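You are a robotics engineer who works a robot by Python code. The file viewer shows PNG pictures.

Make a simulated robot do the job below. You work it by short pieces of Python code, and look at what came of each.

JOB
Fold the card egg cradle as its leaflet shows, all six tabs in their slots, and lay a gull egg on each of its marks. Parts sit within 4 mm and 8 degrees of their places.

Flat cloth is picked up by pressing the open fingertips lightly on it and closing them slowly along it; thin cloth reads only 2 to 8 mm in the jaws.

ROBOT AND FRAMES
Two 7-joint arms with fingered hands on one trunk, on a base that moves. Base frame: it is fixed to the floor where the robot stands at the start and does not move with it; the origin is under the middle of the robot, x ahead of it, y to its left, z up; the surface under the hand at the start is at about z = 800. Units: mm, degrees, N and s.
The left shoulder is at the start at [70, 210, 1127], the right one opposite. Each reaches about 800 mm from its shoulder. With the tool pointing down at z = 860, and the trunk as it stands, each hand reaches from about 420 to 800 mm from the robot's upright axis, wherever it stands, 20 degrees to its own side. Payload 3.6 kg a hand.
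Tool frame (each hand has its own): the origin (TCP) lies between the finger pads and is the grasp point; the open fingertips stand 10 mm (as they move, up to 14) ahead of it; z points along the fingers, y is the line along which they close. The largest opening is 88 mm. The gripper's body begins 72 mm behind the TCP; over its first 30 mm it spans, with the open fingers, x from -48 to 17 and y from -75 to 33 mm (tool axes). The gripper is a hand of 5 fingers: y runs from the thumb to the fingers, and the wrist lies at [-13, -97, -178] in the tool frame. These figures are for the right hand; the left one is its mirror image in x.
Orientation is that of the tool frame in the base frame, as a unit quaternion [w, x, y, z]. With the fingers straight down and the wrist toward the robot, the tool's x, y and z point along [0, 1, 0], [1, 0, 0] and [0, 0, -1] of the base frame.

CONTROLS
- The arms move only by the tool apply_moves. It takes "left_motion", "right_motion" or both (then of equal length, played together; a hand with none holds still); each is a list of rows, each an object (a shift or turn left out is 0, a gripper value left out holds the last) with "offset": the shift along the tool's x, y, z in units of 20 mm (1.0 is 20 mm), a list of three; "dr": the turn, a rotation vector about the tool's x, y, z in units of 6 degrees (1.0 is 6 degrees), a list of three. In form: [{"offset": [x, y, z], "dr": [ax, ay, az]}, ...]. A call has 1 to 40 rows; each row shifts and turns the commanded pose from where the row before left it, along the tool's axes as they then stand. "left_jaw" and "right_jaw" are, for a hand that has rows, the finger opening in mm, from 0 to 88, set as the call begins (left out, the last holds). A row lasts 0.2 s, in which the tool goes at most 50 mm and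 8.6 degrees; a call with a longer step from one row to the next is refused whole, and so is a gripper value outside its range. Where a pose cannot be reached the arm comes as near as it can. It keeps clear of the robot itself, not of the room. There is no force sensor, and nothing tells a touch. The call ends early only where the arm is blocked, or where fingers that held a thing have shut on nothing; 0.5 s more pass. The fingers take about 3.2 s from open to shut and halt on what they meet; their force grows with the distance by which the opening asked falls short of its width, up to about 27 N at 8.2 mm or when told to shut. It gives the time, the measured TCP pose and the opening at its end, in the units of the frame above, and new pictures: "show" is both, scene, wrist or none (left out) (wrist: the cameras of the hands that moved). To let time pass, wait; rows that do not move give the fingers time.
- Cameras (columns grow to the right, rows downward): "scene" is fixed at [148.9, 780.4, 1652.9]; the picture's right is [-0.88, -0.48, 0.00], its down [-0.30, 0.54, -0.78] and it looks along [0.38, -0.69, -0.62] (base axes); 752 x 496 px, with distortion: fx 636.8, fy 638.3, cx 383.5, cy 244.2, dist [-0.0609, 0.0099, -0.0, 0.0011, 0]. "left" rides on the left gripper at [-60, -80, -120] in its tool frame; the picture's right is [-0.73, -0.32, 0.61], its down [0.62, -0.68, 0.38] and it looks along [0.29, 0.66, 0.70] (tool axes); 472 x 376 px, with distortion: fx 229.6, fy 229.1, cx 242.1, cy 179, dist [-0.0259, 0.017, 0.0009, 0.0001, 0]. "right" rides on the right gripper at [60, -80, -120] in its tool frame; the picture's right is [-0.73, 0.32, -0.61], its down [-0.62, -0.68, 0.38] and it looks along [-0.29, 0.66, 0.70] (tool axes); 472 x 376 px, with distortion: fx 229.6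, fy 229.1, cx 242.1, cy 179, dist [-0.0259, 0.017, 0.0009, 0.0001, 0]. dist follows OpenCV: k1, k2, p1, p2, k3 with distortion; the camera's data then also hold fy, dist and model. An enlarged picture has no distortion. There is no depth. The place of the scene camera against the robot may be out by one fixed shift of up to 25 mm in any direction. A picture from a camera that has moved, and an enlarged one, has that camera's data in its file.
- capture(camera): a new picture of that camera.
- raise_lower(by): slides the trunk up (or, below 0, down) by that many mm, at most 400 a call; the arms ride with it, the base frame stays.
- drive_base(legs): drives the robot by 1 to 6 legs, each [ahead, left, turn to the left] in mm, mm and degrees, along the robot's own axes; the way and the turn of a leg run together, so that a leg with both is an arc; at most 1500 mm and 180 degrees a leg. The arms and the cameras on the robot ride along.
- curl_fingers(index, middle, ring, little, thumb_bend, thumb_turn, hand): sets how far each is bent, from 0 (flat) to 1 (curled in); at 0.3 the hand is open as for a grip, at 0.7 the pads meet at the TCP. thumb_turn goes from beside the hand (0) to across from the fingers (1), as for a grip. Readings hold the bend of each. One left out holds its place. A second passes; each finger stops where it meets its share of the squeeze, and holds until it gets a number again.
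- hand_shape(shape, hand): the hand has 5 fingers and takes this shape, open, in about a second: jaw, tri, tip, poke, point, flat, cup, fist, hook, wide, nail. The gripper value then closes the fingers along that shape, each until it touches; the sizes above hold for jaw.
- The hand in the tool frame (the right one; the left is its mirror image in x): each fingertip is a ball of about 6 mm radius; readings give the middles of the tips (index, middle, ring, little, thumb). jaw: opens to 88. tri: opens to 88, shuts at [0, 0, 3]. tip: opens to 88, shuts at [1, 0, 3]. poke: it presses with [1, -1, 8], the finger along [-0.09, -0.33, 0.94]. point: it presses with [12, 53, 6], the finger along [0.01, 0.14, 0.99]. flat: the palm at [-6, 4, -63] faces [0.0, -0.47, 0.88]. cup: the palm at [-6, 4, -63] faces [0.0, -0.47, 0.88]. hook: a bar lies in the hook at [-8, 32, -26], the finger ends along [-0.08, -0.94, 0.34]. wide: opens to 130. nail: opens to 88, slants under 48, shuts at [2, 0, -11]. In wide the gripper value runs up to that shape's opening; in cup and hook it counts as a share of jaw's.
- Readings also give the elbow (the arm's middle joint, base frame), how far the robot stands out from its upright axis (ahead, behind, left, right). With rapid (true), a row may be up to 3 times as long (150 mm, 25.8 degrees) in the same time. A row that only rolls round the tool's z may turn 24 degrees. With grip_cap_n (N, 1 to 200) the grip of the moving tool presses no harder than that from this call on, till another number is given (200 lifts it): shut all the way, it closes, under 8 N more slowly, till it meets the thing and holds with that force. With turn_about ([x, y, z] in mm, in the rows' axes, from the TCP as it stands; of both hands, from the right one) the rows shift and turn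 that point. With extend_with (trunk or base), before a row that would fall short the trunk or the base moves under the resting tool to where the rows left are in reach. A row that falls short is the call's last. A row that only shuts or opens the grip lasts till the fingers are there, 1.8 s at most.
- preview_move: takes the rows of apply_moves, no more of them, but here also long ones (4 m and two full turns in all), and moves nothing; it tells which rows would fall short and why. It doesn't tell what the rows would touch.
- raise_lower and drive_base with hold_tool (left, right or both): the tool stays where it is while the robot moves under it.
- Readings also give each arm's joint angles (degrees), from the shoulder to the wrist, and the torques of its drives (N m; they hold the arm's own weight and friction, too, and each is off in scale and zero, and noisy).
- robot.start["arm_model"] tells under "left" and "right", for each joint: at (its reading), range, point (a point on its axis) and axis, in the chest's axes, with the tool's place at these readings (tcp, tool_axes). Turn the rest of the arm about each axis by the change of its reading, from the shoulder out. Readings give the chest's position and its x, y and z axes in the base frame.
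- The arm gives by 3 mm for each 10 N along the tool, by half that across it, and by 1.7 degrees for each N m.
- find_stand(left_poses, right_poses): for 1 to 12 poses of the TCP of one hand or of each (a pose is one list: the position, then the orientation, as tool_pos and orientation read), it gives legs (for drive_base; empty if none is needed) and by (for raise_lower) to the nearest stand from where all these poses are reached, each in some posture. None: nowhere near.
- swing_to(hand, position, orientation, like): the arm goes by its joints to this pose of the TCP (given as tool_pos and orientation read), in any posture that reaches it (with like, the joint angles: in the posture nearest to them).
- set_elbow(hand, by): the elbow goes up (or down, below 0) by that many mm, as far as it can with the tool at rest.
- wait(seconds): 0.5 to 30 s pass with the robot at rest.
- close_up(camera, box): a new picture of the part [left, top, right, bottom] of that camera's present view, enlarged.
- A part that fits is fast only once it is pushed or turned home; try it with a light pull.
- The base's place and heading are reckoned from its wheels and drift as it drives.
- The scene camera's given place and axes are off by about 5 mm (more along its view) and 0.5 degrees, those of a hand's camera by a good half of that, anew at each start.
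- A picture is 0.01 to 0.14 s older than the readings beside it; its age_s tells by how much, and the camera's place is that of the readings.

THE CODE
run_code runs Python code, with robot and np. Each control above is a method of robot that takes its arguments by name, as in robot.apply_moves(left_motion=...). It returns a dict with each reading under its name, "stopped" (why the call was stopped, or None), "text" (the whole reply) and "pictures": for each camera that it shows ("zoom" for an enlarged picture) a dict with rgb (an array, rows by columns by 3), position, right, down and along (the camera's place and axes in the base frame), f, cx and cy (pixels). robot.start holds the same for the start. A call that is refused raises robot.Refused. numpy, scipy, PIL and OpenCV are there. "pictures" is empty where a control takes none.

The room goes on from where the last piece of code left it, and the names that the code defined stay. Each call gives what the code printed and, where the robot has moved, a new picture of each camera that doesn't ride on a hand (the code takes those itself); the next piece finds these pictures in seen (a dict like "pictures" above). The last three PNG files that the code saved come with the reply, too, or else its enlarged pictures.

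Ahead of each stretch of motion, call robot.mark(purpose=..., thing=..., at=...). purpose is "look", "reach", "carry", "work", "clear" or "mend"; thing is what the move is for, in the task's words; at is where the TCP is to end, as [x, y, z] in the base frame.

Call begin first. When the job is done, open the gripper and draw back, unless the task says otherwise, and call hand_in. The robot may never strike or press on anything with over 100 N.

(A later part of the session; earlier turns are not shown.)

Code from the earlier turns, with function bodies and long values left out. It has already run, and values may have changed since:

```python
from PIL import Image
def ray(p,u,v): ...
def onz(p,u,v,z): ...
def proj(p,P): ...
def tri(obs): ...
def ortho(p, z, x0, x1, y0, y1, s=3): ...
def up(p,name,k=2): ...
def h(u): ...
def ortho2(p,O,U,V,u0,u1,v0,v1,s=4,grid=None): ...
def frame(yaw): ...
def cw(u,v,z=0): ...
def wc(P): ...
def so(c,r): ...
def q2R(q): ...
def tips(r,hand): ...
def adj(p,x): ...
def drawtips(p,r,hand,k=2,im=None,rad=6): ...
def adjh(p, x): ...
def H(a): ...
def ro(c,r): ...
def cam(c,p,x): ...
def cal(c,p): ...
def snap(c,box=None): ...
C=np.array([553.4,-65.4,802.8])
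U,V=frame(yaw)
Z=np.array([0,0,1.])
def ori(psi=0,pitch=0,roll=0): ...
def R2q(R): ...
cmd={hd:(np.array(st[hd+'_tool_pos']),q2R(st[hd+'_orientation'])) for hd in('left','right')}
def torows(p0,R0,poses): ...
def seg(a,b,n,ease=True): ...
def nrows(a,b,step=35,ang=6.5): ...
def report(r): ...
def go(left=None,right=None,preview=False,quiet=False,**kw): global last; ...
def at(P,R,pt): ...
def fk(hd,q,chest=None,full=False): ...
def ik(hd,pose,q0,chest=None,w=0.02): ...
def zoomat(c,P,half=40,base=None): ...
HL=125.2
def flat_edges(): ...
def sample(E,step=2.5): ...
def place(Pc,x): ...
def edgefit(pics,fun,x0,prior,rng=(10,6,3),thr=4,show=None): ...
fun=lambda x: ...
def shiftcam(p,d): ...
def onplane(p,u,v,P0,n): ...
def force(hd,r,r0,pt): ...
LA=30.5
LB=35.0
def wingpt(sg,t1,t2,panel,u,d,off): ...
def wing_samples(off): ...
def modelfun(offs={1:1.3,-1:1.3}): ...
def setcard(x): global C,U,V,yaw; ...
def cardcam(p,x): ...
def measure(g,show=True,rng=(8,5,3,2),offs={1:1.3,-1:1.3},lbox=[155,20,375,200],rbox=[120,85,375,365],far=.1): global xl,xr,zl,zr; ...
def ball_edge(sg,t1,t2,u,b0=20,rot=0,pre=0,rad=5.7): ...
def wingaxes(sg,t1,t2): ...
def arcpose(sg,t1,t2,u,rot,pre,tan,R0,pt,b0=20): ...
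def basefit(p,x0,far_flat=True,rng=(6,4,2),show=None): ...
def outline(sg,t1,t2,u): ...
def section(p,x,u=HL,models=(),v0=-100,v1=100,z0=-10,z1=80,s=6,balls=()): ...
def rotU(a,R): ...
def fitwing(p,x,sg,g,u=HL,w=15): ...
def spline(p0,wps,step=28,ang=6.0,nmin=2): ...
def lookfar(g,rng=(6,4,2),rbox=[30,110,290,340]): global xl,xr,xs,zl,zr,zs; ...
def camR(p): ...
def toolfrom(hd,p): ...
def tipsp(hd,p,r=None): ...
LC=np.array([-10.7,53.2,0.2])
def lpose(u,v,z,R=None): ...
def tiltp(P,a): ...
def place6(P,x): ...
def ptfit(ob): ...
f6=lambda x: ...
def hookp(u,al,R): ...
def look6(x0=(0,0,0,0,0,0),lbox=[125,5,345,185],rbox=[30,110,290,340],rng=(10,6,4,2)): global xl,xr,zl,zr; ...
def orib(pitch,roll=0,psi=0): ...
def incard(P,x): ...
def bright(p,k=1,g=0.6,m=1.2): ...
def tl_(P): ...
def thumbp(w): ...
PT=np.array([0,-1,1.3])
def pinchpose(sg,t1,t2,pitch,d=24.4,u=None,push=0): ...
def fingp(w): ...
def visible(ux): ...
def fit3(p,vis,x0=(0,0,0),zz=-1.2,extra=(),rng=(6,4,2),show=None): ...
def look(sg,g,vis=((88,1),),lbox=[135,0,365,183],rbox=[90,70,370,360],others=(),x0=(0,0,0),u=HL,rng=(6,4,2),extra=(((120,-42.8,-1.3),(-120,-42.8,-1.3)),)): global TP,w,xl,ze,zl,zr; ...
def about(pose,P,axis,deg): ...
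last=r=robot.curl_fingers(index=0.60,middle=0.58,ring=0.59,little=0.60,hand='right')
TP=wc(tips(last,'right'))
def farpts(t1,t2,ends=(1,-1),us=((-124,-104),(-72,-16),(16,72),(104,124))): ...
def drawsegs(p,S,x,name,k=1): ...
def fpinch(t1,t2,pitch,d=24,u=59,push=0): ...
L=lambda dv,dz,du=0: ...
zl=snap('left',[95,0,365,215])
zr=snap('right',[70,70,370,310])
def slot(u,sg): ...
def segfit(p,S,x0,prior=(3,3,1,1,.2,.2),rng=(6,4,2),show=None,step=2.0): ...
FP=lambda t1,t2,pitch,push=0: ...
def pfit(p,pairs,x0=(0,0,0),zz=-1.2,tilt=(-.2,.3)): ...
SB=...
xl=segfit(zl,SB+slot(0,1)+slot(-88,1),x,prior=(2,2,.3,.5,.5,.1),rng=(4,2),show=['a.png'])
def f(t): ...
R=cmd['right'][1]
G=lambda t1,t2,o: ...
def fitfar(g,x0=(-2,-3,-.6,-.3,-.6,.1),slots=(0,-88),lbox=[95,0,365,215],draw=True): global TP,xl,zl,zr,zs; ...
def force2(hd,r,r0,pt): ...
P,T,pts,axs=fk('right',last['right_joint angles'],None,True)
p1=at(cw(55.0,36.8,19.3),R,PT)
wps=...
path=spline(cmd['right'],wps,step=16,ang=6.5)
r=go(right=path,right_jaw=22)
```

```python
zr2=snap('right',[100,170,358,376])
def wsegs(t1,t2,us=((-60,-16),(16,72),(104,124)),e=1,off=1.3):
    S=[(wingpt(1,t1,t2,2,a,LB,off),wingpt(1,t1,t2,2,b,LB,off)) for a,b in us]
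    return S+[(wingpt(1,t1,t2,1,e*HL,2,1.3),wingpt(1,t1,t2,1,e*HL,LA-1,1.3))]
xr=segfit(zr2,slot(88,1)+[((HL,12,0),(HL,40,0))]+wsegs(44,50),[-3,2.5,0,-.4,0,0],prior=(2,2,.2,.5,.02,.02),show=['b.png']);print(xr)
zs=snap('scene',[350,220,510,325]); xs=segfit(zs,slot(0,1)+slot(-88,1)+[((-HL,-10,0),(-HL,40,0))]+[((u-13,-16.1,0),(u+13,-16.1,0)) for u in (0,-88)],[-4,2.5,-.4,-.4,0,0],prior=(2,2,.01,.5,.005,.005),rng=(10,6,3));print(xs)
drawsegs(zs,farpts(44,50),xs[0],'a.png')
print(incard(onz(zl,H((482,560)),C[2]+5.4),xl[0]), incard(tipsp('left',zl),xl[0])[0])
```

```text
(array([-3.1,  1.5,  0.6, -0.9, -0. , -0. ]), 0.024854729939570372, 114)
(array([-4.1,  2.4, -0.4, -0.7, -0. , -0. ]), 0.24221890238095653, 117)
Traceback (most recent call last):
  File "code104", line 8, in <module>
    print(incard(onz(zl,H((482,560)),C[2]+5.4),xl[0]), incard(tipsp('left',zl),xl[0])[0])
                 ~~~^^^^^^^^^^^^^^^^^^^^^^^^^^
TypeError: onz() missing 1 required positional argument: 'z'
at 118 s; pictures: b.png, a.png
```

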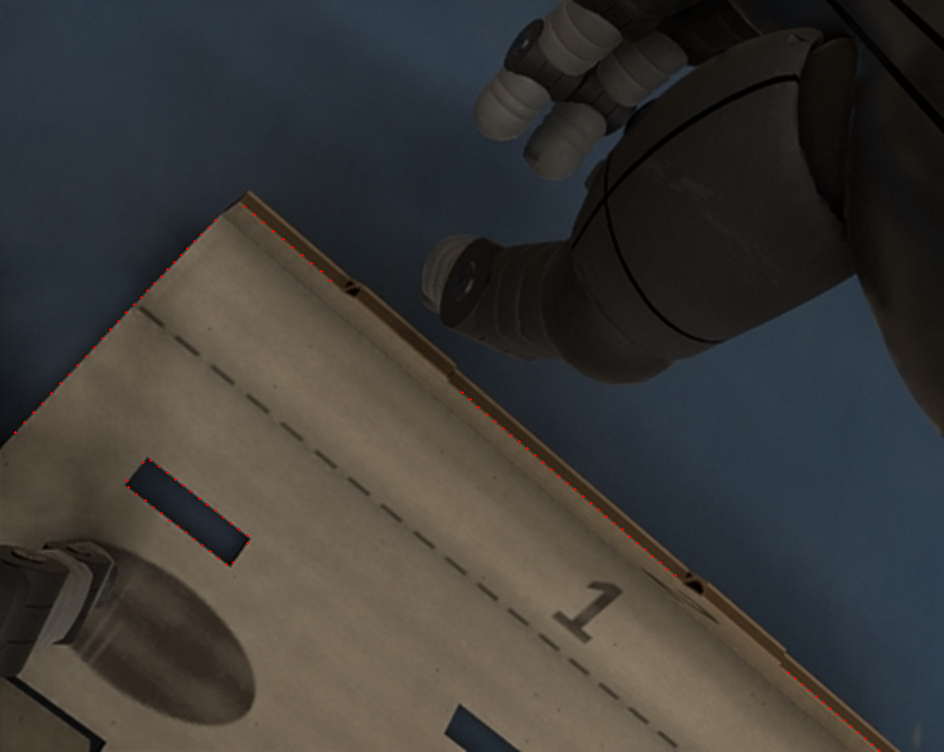

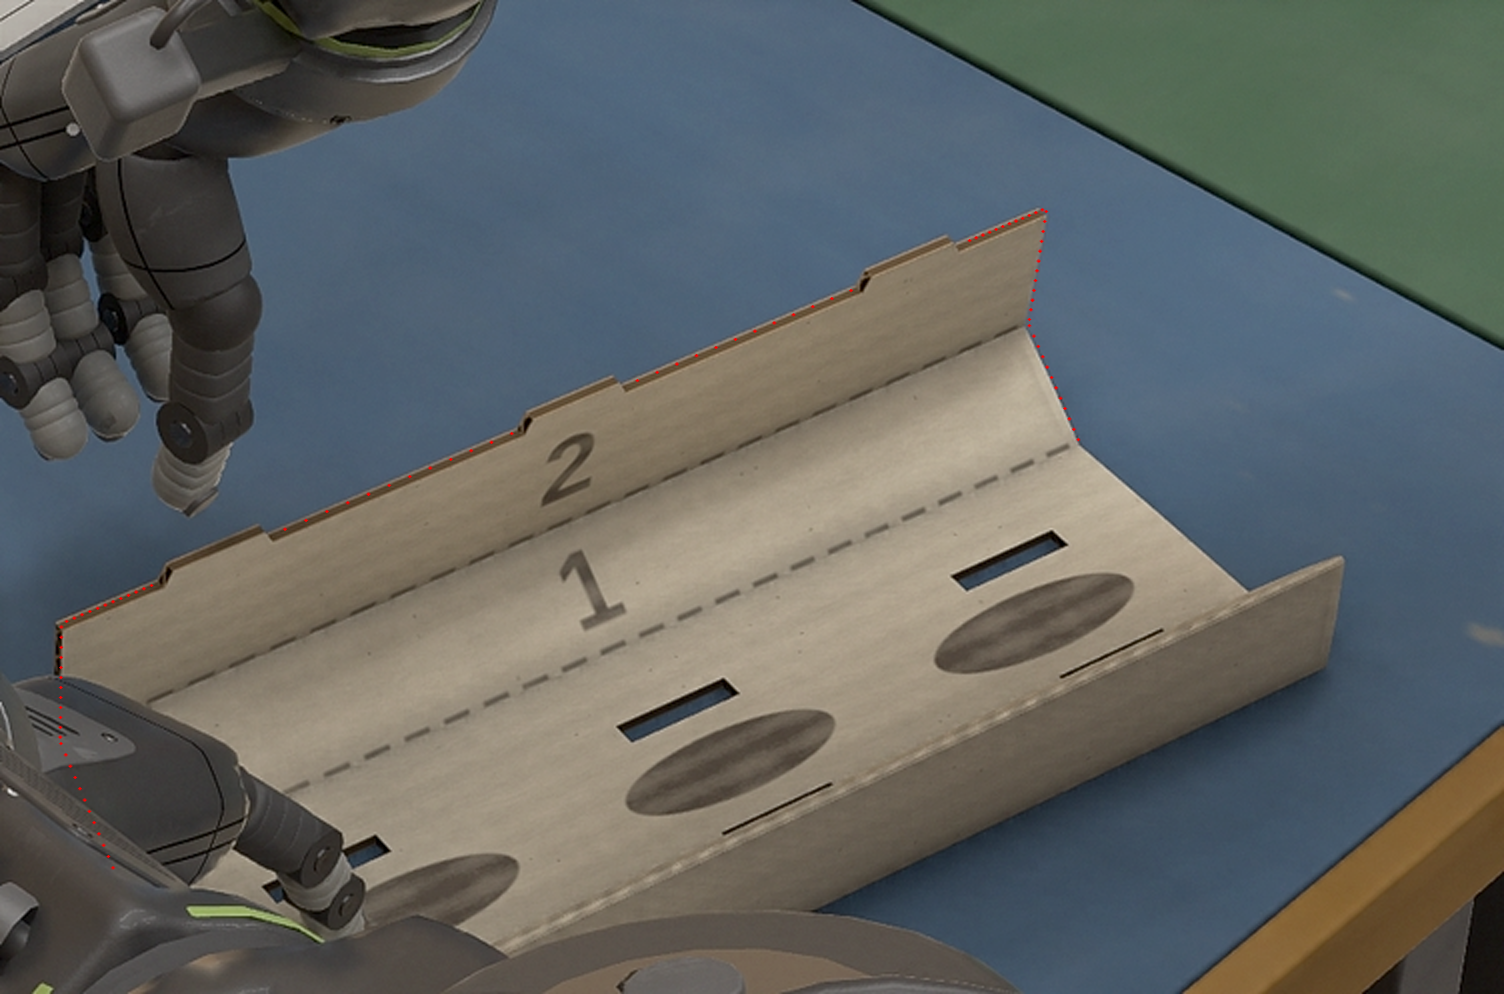

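```python
setcard([-3.1,1.8,0,-0.75])
def TPose(t1,t2,d,pitch,w=22,off=-7,u=86,psi=8,dv=0,dz=0): return at(cw(*(wingpt(1,t1,t2,2,u,d,off)+[0,dv,dz])),orib(pitch,6,psi),thumbp(w)+[0,.7,0])
wps=[TPose(44,50,34,10,off=-11),TPose(54,57,30.5,10),TPose(70,68,28,10,dz=-.5),TPose(84,88,24.5,10,dz=-1.3),TPose(91,105,22,9,dz=-2.3)]
path=spline(cmd['right'],wps,step=10)
for p in path: print('thumb',wc(p[0]+p[1].apply(thumbp(22))),'index',wc(p[0]+p[1].apply([4.8,17.3,3.9])),'cam',wc(p[0]+p[1].apply([60,-80,-120])))
robot.mark(purpose='work',thing='far flap of the card egg cradle',at=path[-1][0].tolist())
r=go(right=path); print(r['right_fingertips'],r['left_fingertips'][0])
def fitfar(g,x0=(-1.5,-2.3,-.6,0,-.9,-.2)):
    global zl,zr,zs,xl,TP,wf
    zl=snap('left',[120,0,380,207]); zr=snap('right',[70,70,370,310]); zs=snap('scene',[350,220,510,325])
    xl=segfit(zl,SB[:5],x0,prior=(2,2,.02,.5,.01,.01),rng=(10,6,3,2))
    TP=wc(tipsp('right',zr)); print('L',xl,'tips',TP.round(1).tolist())
    drawfar(g)
def drawfar(g,xr=np.zeros(6)):
    S=[(wingpt(1,*g,2,a,LB,-1.3),wingpt(1,*g,2,b,LB,-1.3)) for a,b in ((-124,-104),(-72,-16),(16,72),(104,124))]+[(wingpt(1,*g,2,e*HL,0,-1.3),wingpt(1,*g,2,e*HL,LB,-1.3)) for e in (1,-1)]+[(wingpt(1,*g,2,-HL,0,-1.3),wingpt(1,*g,2,HL,0,-1.3))]
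    drawsegs(zl,S+SB[:5],xl[0],'a.png'); drawsegs(zr,S+SB[:5],xr,'b.png')
fitfar((91,105))
```

```text
thumb [86.9 71.2 60.2] index [ 96.7 103.8  53. ] cam [127.6  25.  197. ]
thumb [85.9 71.3 54.7] index [ 95.5 104.   47.5] cam [126.8  25.5 191.5]
thumb [85.9 62.9 54.6] index [95.4 95.6 47.4] cam [126.8  17.  191.4]
thumb [85.9 50.5 54.2] index [95.5 83.1 47.1] cam [126.8   4.6 191. ]
thumb [85.9 39.3 52.2] index [95.5 71.9 45. ] cam [126.8  -6.6 188.9]
thumb [85.9 29.8 48.1] index [95.5 62.4 40.9] cam [126.8 -16.1 184.8]
thumb [85.9 22.4 40.8] index [95.5 55.  33.6] cam [126.8 -23.5 177.5]
thumb [85.9 18.8 33.8] index [95.5 51.4 26.8] cam [126.7 -27.8 170.3]
thumb [85.9 17.2 27.7] index [95.5 50.  21.1] cam [126.5 -31.  163.7]
t 120.3 stopped None
left tcp(card) [152.9 -11.1   0.2] err [-2.4  2.4  8.5] rot err [-2.19, -0.13, -0.5] w 0.1
   q [80.3, 27.1, -103.0, 57.8, 133.4, -58.4, -81.9] tau [6.23, 1.5, -2.55, -1.7, -2.59, -0.46, -0.49]
right tcp(card) [89.  34.8 32.5] err [0.9 0.5 5.3] rot err [0.21, 0.28, 0.02] w 22.7
   q [93.9, 5.9, -116.3, 75.0, 69.9, -62.3, 102.4] tau [10.16, -0.58, 2.07, 1.1, 0.43, -0.24, -0.13]
[[4.8, 17.3, 3.9], [-8.9, 16.6, 3.1], [-23.3, 18.7, 0.0], [-35.1, 19.3, -11.6], [-0.1, -16.4, 2.5]] [-11.1, 53.9, 0.4]
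L (array([-3.8, -2.5, -0.6,  0.1, -0.9, -0.2]), 0.05735905053836094, 178) tips [[95.6, 50.9, 26.9], [81.9, 52.1, 26.2], [67.7, 56.4, 27.4], [55.2, 60.5, 37.4], [85.9, 18.8, 33.1]]
at 120 s; pictures: scene, a.png, b.png
```

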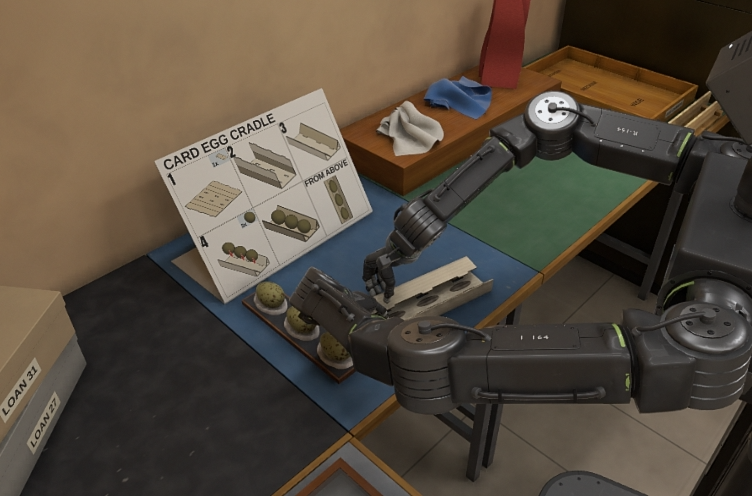

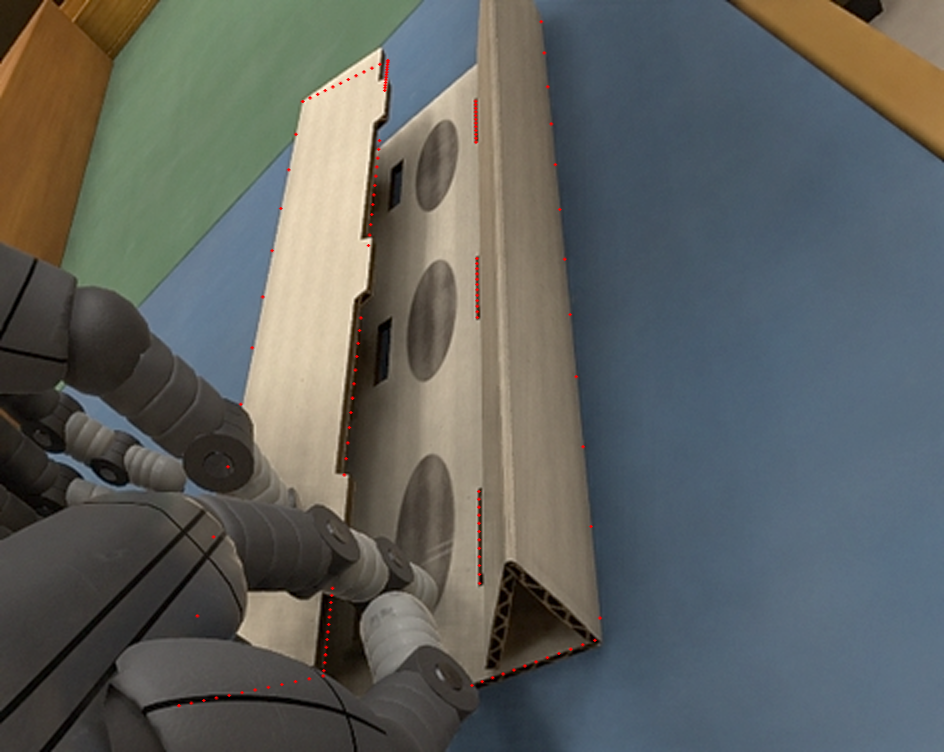

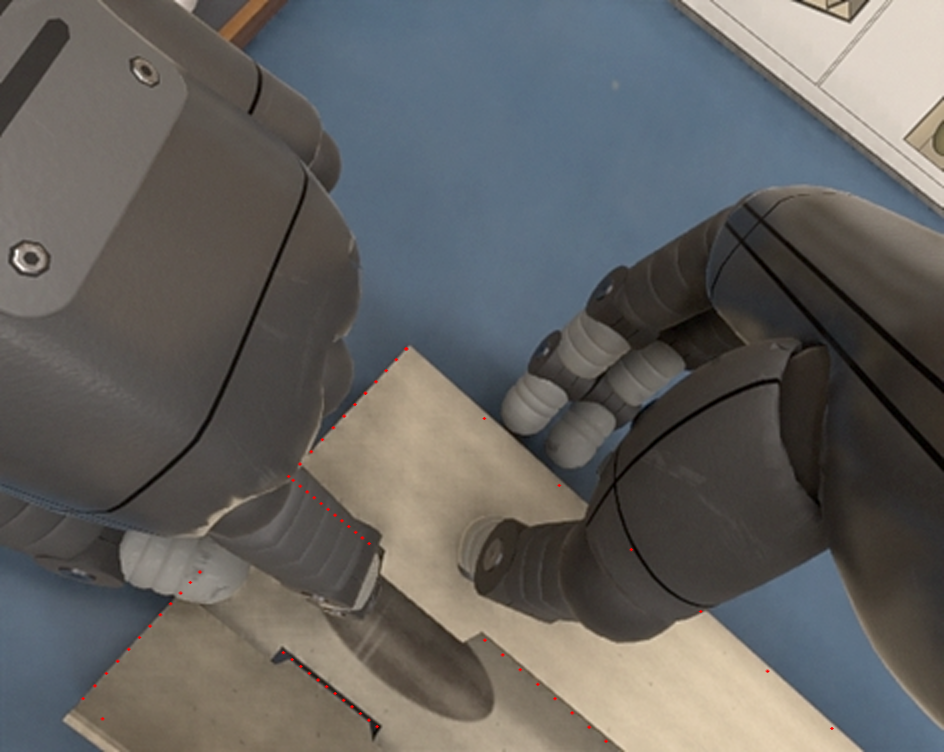

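```python
def farang(g):
    def fun(t):
        S=[(wingpt(1,*t,2,-HL,3,-1.3),wingpt(1,*t,2,-HL,LB-2,-1.3))]
        B=wingpt(1,*t,2,0,0,0)+np.array([0,.78,.85])*1.3
        S+=[(B+[-120,0,0],B+[0,0,0])]
        P=[];T=[]
        for a,b in S:
            s=np.linspace(a,b,25);P.append(s);T.append(s+(b-a)/np.linalg.norm(b-a))
        return place6(np.vstack(P),xl[0]),place6(np.vstack(T),xl[0])
    return edgefit([zl],fun,g,[10,10],rng=(10,6,3))
print(farang((91,99)))
p1=TPose(92,117,19.7,5,w=18.5,dz=-4.5,dv=-.8)
robot.mark(purpose='work',thing='far flap of the card egg cradle',at=p1[0].tolist())
r=go(right=seg(cmd['right'],p1,2),right_jaw=18.5); print(r['right_fingertips'],r['left_fingertips'][0])
fitfar((92,117)); print(farang((92,117)))
```

```text
(array([93.9, 94.6]), 0.22746420307532872, 52)
t 121.3 stopped None
left tcp(card) [151.8 -11.8   1. ] err [-3.6  1.6  9.3] rot err [-2.31, -0.24, -0.5] w 80.3
   q [80.3, 26.9, -103.0, 57.8, 133.5, -58.4, -81.8] tau [6.41, 4.05, -3.62, -2.1, -3.05, -0.5, -0.52]
right tcp(card) [87.1 33.  26.9] err [-0.8 -0.7  4.7] rot err [-0.03, 0.12, 0.01] w 18.6
   q [94.0, 5.2, -118.3, 77.2, 64.5, -62.8, 107.9] tau [11.01, -0.7, 2.3, 0.87, 0.17, -0.14, 0.0]
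[[4.9, 14.2, 3.4], [-9.2, 12.4, 2.8], [-23.2, 10.2, 1.4], [-34.8, 11.1, -10.5], [1.4, -11.4, 1.0]] [-11.8, 52.1, 0.2]
L (array([-4.6, -1.5, -0.6,  0.1, -0.9, -0.2]), 0.22446632237811184, 179) tips [[93.9, 47.2, 23.8], [79.7, 47.3, 23.0], [65.4, 47.1, 23.1], [53.0, 50.7, 33.5], [86.6, 22.6, 28.1]]
(array([ 89.8, 115.7]), 0.44539690688600464, 52)
at 121 s; pictures: scene, a.png, b.png
```

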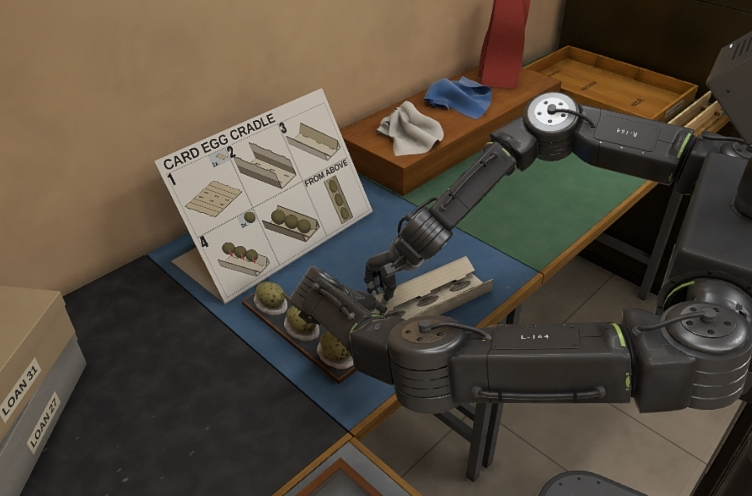

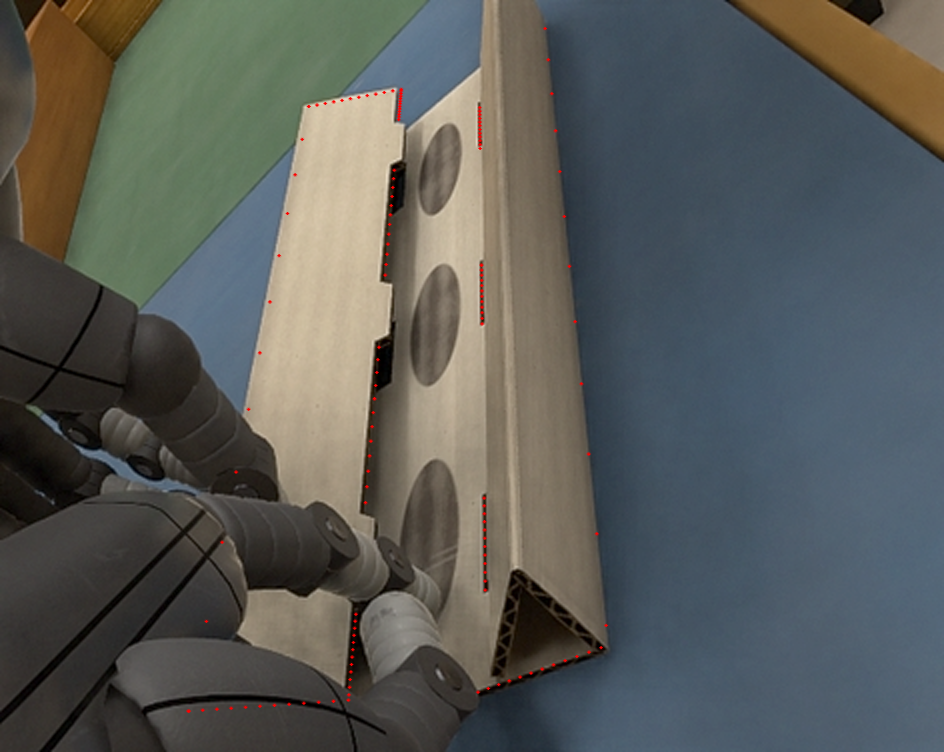

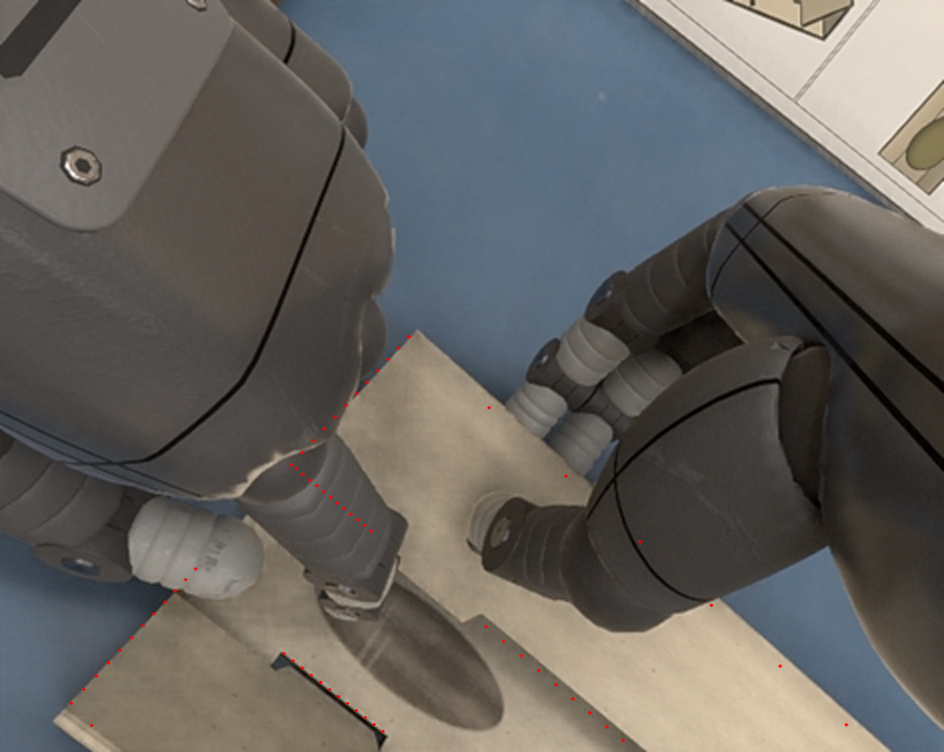

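```python
p0=cmd['right']; I=p0[0]+p0[1].apply([4.9,14.2,3.4])
p1=about(p0,I,U,-11); p1=(p1[0]-1.5*Z+1.0*V,p1[1]); th=np.array([1.4,-11.4,1.0])
print(wc(p1[0]+p1[1].apply(th))-wc(p0[0]+p0[1].apply(th)),'cam',wc(p1[0]+p1[1].apply([60,-80,-120])),'Lcam',wc(zl['position']))
r=go(right=seg(p0,p1,3)); print(r['right_fingertips'],r['left_fingertips'][0])
fitfar((90,133)); print(farang((90,133)))
```

```text
[ 0.   0.6 -6.3] cam [124.9 -64.3 133.5] Lcam [ 199.  -101.1  118.2]
t 122.6 stopped None
left tcp(card) [151.9 -10.6   1.7] err [-3.4  2.8 10. ] rot err [-2.19, -0.13, -0.5] w 0.2
   q [80.3, 26.9, -103.0, 57.7, 133.5, -58.4, -81.8] tau [6.08, 3.09, -3.5, -1.93, -2.94, -0.52, -0.5]
right tcp(card) [86.7 33.3 20.7] err [-1.2 -0.8  2.6] rot err [0.22, 0.25, 0.13] w 17.2
   q [94.2, 2.2, -122.4, 81.1, 53.0, -67.6, 118.9] tau [12.48, -0.19, 2.59, -0.18, -0.21, -0.27, 0.1]
[[5.2, 13.9, 3.8], [-9.0, 13.6, 3.1], [-23.2, 10.3, 0.1], [-34.8, 11.1, -10.5], [-0.1, -13.9, 2.4]] [-11.5, 52.4, -0.5]
L (array([-1.4, -2.3, -0.6, -0. , -0.9, -0.2]), 0.23196044897668705, 179) tips [[94.0, 46.9, 21.2], [79.9, 48.6, 20.7], [65.2, 47.2, 22.2], [52.8, 48.7, 31.9], [84.8, 20.1, 19.3]]
(array([ 96., 133.]), 0.17685215053816639, 52)
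at 123 s; pictures: scene, a.png, b.png
```

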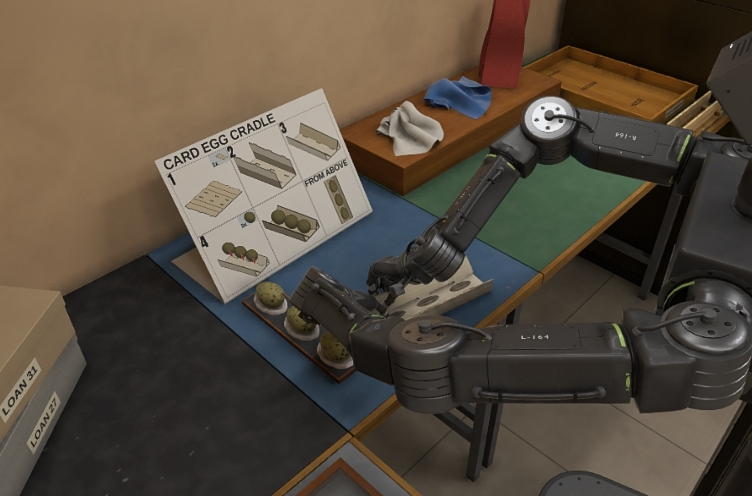

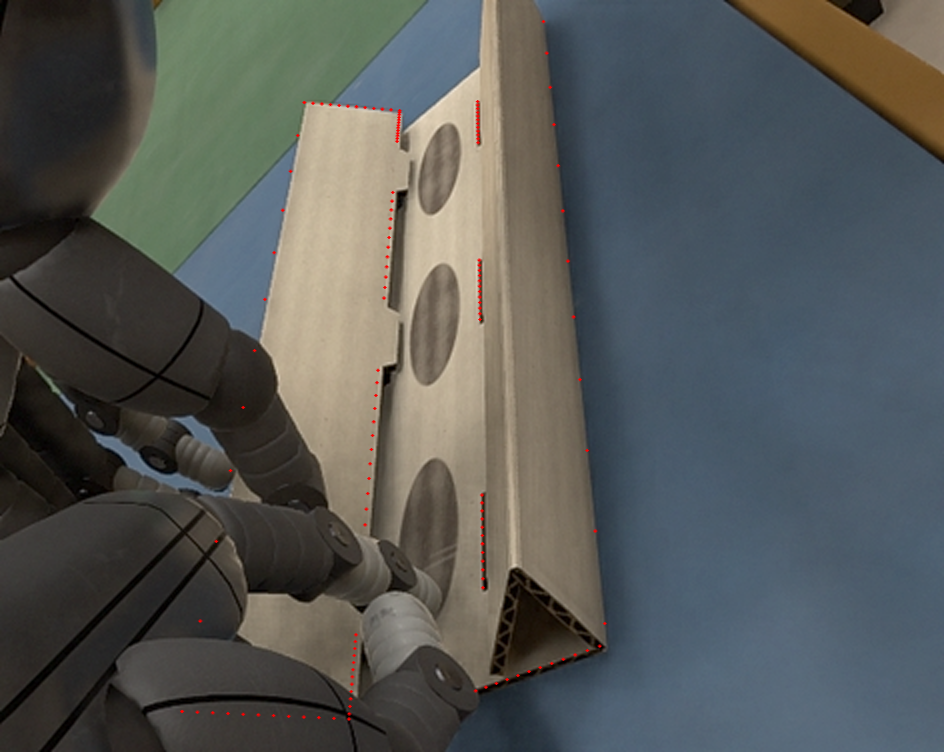

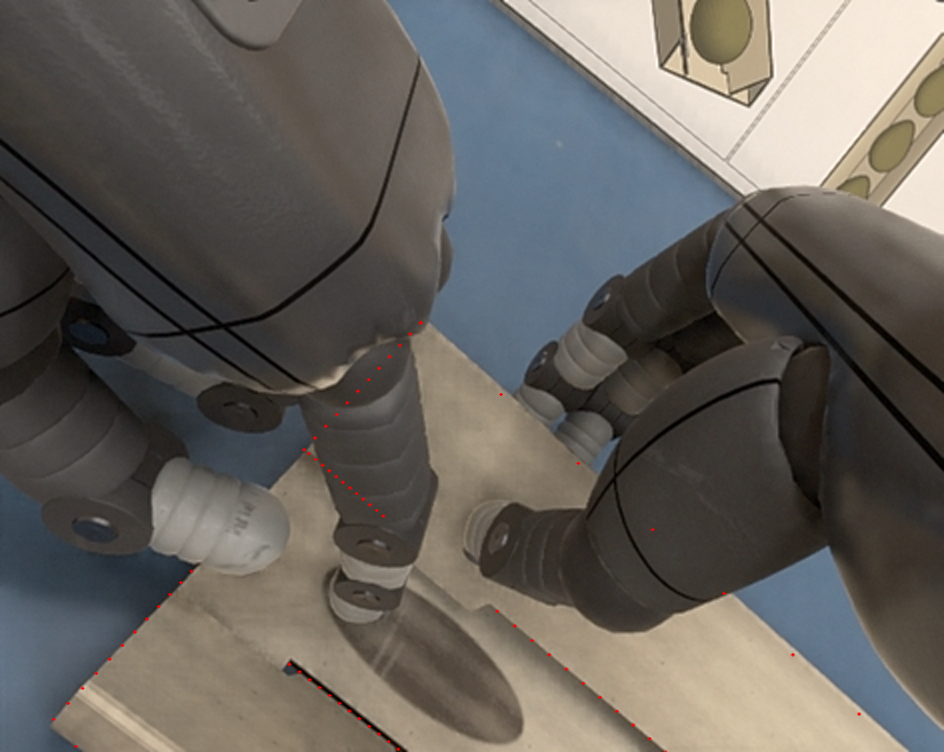

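```python
p0=cmd['right']; p1=(p0[0]+3.6*V-1.8*Z,p0[1])
robot.mark(purpose='work',thing='far flap tabs into their slots',at=p1[0].tolist())
r=go(right=seg(p0,p1,2),right_jaw=12); print(r['right_fingertips'],r['left_fingertips'][0])
fitfar((88.3,142.7)); print(farang((87,143)))
z1=zoomat('left',place6([0,10,0],xl[0])[0],45); Image.fromarray(bright(z1,2,.8,1.1)).save('c.png')
```

```text
t 123.6 stopped None
left tcp(card) [152.5 -11.    2.5] err [-2.8  2.5 10.8] rot err [-2.42, -0.23, -0.5] w 0.2
   q [80.3, 26.9, -102.9, 57.7, 133.5, -58.4, -81.8] tau [6.06, 3.93, -3.82, -1.71, -3.09, -0.59, -0.48]
right tcp(card) [88.4 37.1 20. ] err [ 0.5 -0.6  3.7] rot err [0.0, -0.04, 0.11] w 17.0
   q [93.9, 2.2, -122.5, 80.3, 52.9, -67.4, 118.3] tau [12.59, -0.5, 3.27, -0.28, -0.16, 0.05, 0.03]
[[4.9, 12.7, 2.7], [-8.9, 12.8, 3.2], [-23.2, 10.3, 0.1], [-34.8, 11.1, -10.5], [-0.1, -11.9, 2.2]] [-11.5, 51.7, 0.5]
L (array([-2.2, -1.8,  2.4,  0.2, -0.9, -0.2]), 0.007262745727472333, 179) tips [[93.0, 50.0, 19.8], [79.4, 52.2, 18.3], [64.7, 51.6, 20.0], [52.4, 53.1, 29.7], [84.6, 26.5, 17.4]]
(array([ 88.6, 146.1]), 0.3146099457598667, 51)
at 124 s; pictures: scene, a.png, b.png, c.png
```

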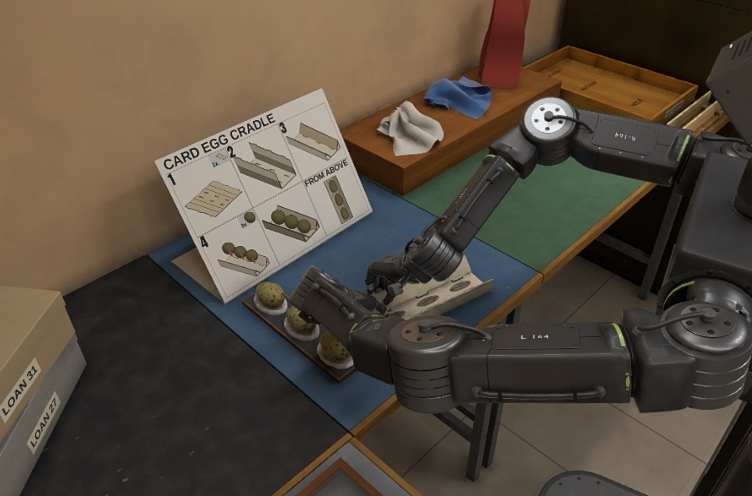

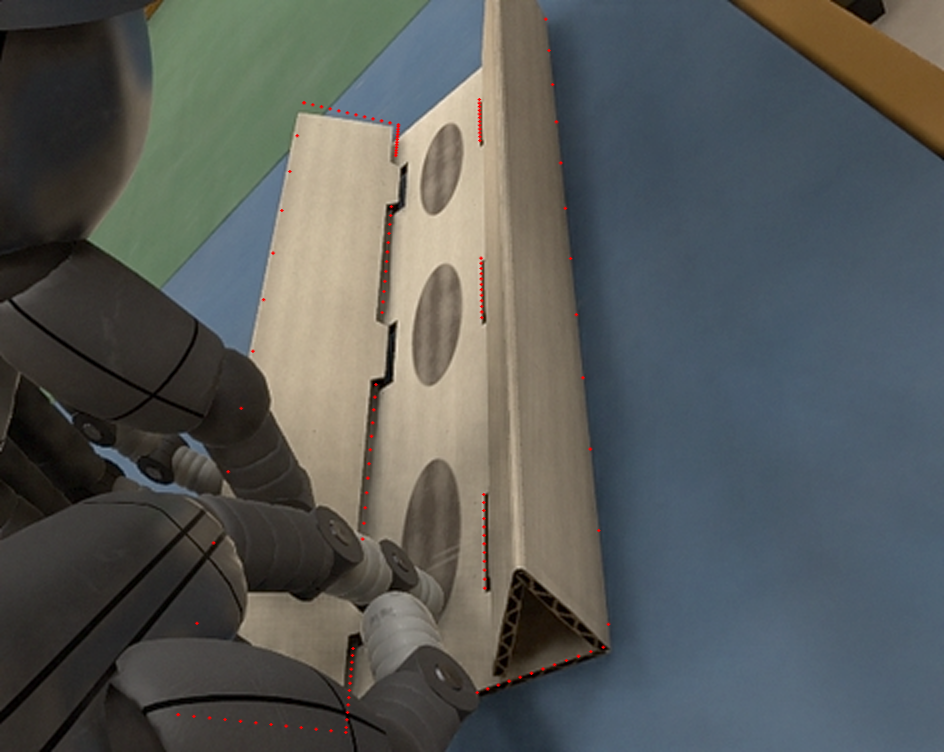

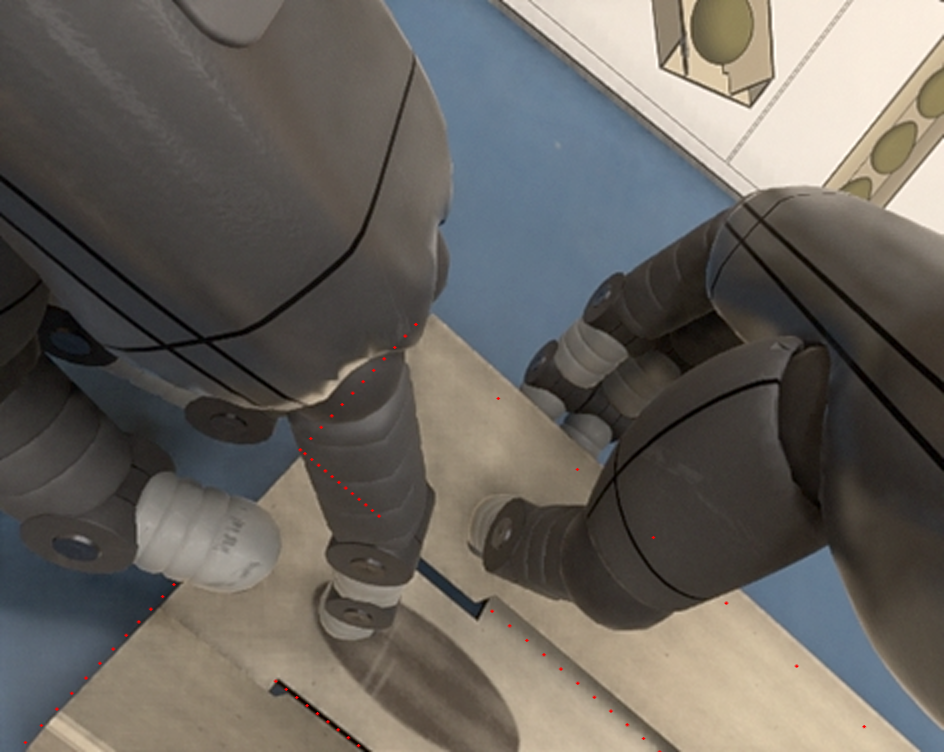

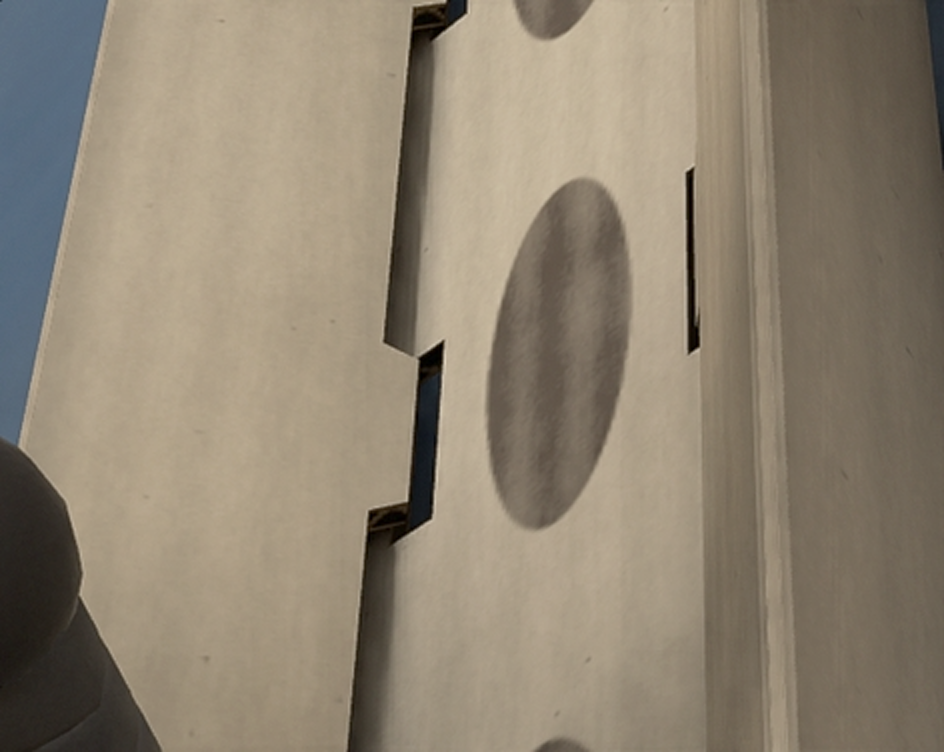

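```python
p0=cmd['right']; p1=(p0[0]-4.8*V-1.5*Z,p0[1])
robot.mark(purpose='work',thing='far flap tabs into their slots',at=p1[0].tolist())
r=go(right=seg(p0,p1,3)); print(r['right_fingertips'],r['left_fingertips'][0])
fitfar((88.3,142.7)); print(farang((88,143)))
z1=zoomat('left',place6([0,10,0],xl[0])[0],45); Image.fromarray(bright(z1,2,.8,1.1)).save('c.png')
```

```text
t 125.0 stopped None
left tcp(card) [152.9 -11.1   2.3] err [-2.4  2.4 10.6] rot err [-2.3, -0.12, -0.5] w 0.2
   q [80.3, 27.0, -103.0, 57.9, 133.5, -58.4, -81.8] tau [5.97, 3.41, -3.57, -1.85, -2.98, -0.43, -0.5]
right tcp(card) [86.8 34.6 19.2] err [-1.   1.7  4.4] rot err [-0.25, -0.08, 0.1] w 15.2
   q [93.9, 2.1, -122.5, 81.0, 52.3, -67.9, 119.1] tau [11.71, -1.28, 4.07, 2.17, 0.52, 0.49, 0.02]
[[5.4, 13.7, 2.8], [-8.0, 13.0, 3.0], [-22.9, 11.2, 0.0], [-36.1, 10.4, -9.1], [0.1, -9.8, 1.4]] [-11.8, 53.1, 0.0]
L (array([-2. , -2. ,  2.5,  0.2, -0.9, -0.2]), 0.05592971610511514, 179) tips [[93.1, 48.9, 18.9], [79.8, 50.2, 17.5], [64.6, 50.3, 19.1], [50.6, 50.6, 27.0], [84.5, 26.4, 17.3]]
(array([ 92.1, 145.3]), 0.36217475918516484, 51)
at 125 s; pictures: scene, a.png, b.png, c.png
```

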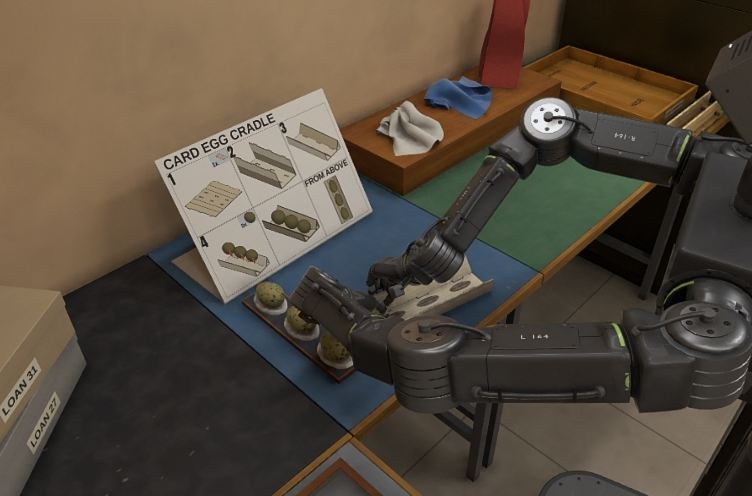

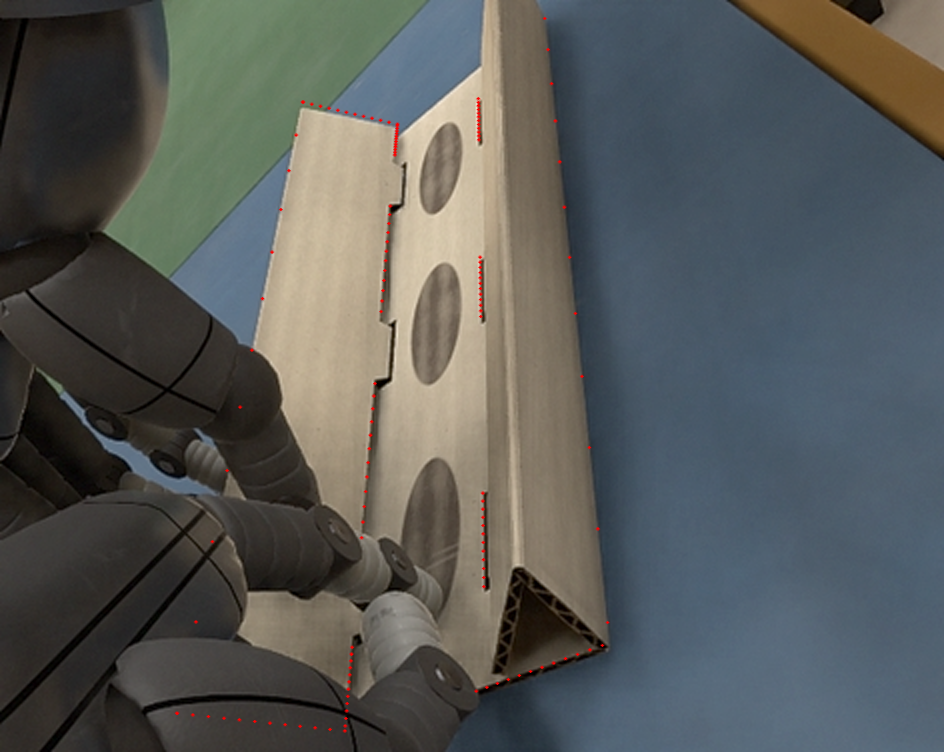

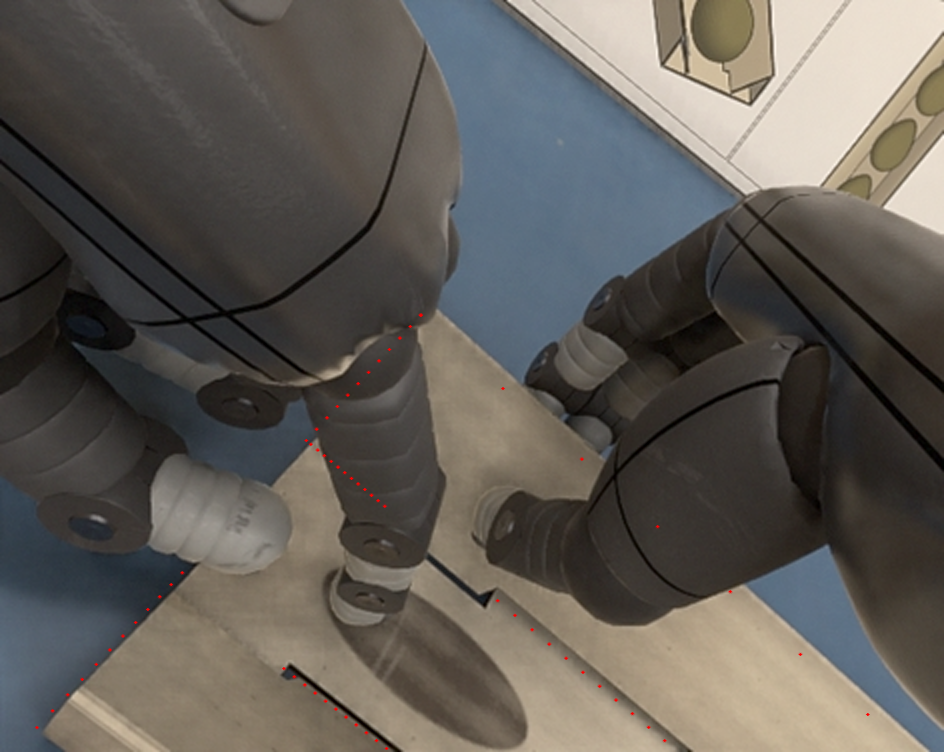

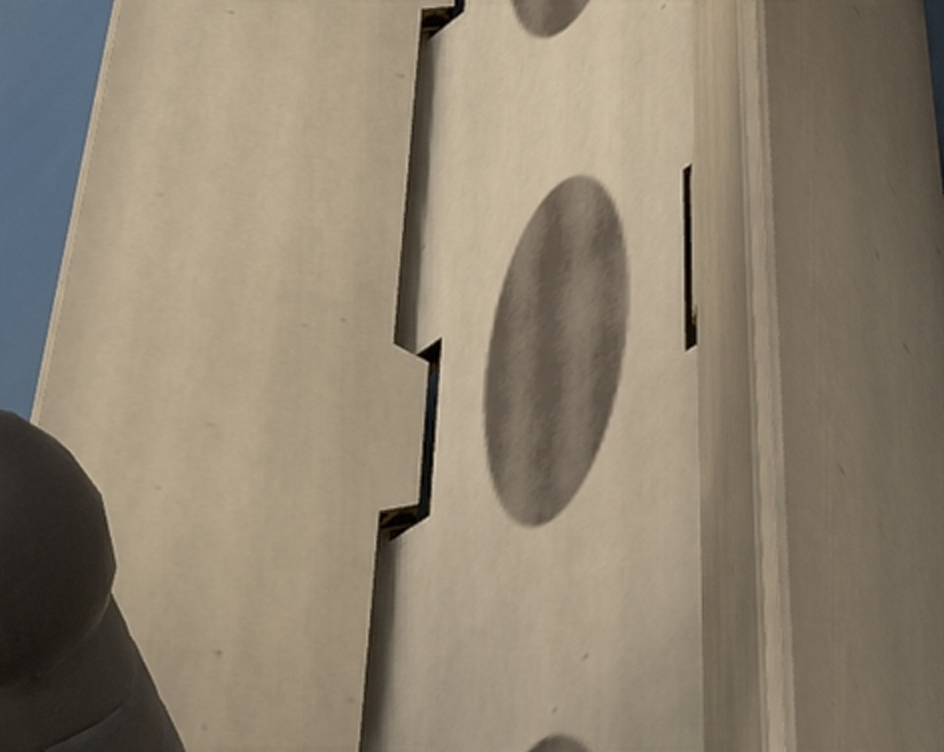

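```python
b=last['right_bend']; print(b)
robot.mark(purpose='clear',thing='far flap of the card egg cradle',at=cmd['right'][0].tolist())
last=r=robot.curl_fingers(thumb_bend=round(b[4]-0.06,2),hand='right'); print(r['right_fingertips'],r['right_bend'],r['left_fingertips'][0])
fitfar((88.3,142.7))
z1=zoomat('left',place6([0,10,0],xl[0])[0],45); Image.fromarray(bright(z1,2,.8,1.1)).save('c.png')
```

```text
[0.63, 0.65, 0.66, 0.68, 0.63, 1.0]
[[4.9, 15.2, 4.2], [-9.6, 14.3, 3.2], [-22.9, 11.2, 0.0], [-36.1, 10.4, -9.1], [-0.4, -17.5, 0.8]] [0.61, 0.63, 0.65, 0.68, 0.57, 1.0] [-11.5, 52.3, 0.2]
L (array([-3.6, -2. , -0.6,  0.1, -0.9, -0.2]), 0.04637120438077356, 179) tips [[93.1, 48.8, 15.2], [78.6, 50.0, 14.9], [64.7, 48.6, 16.8], [50.8, 49.0, 24.7], [83.0, 17.1, 14.7]]
at 126 s; pictures: scene, a.png, b.png, c.png
```

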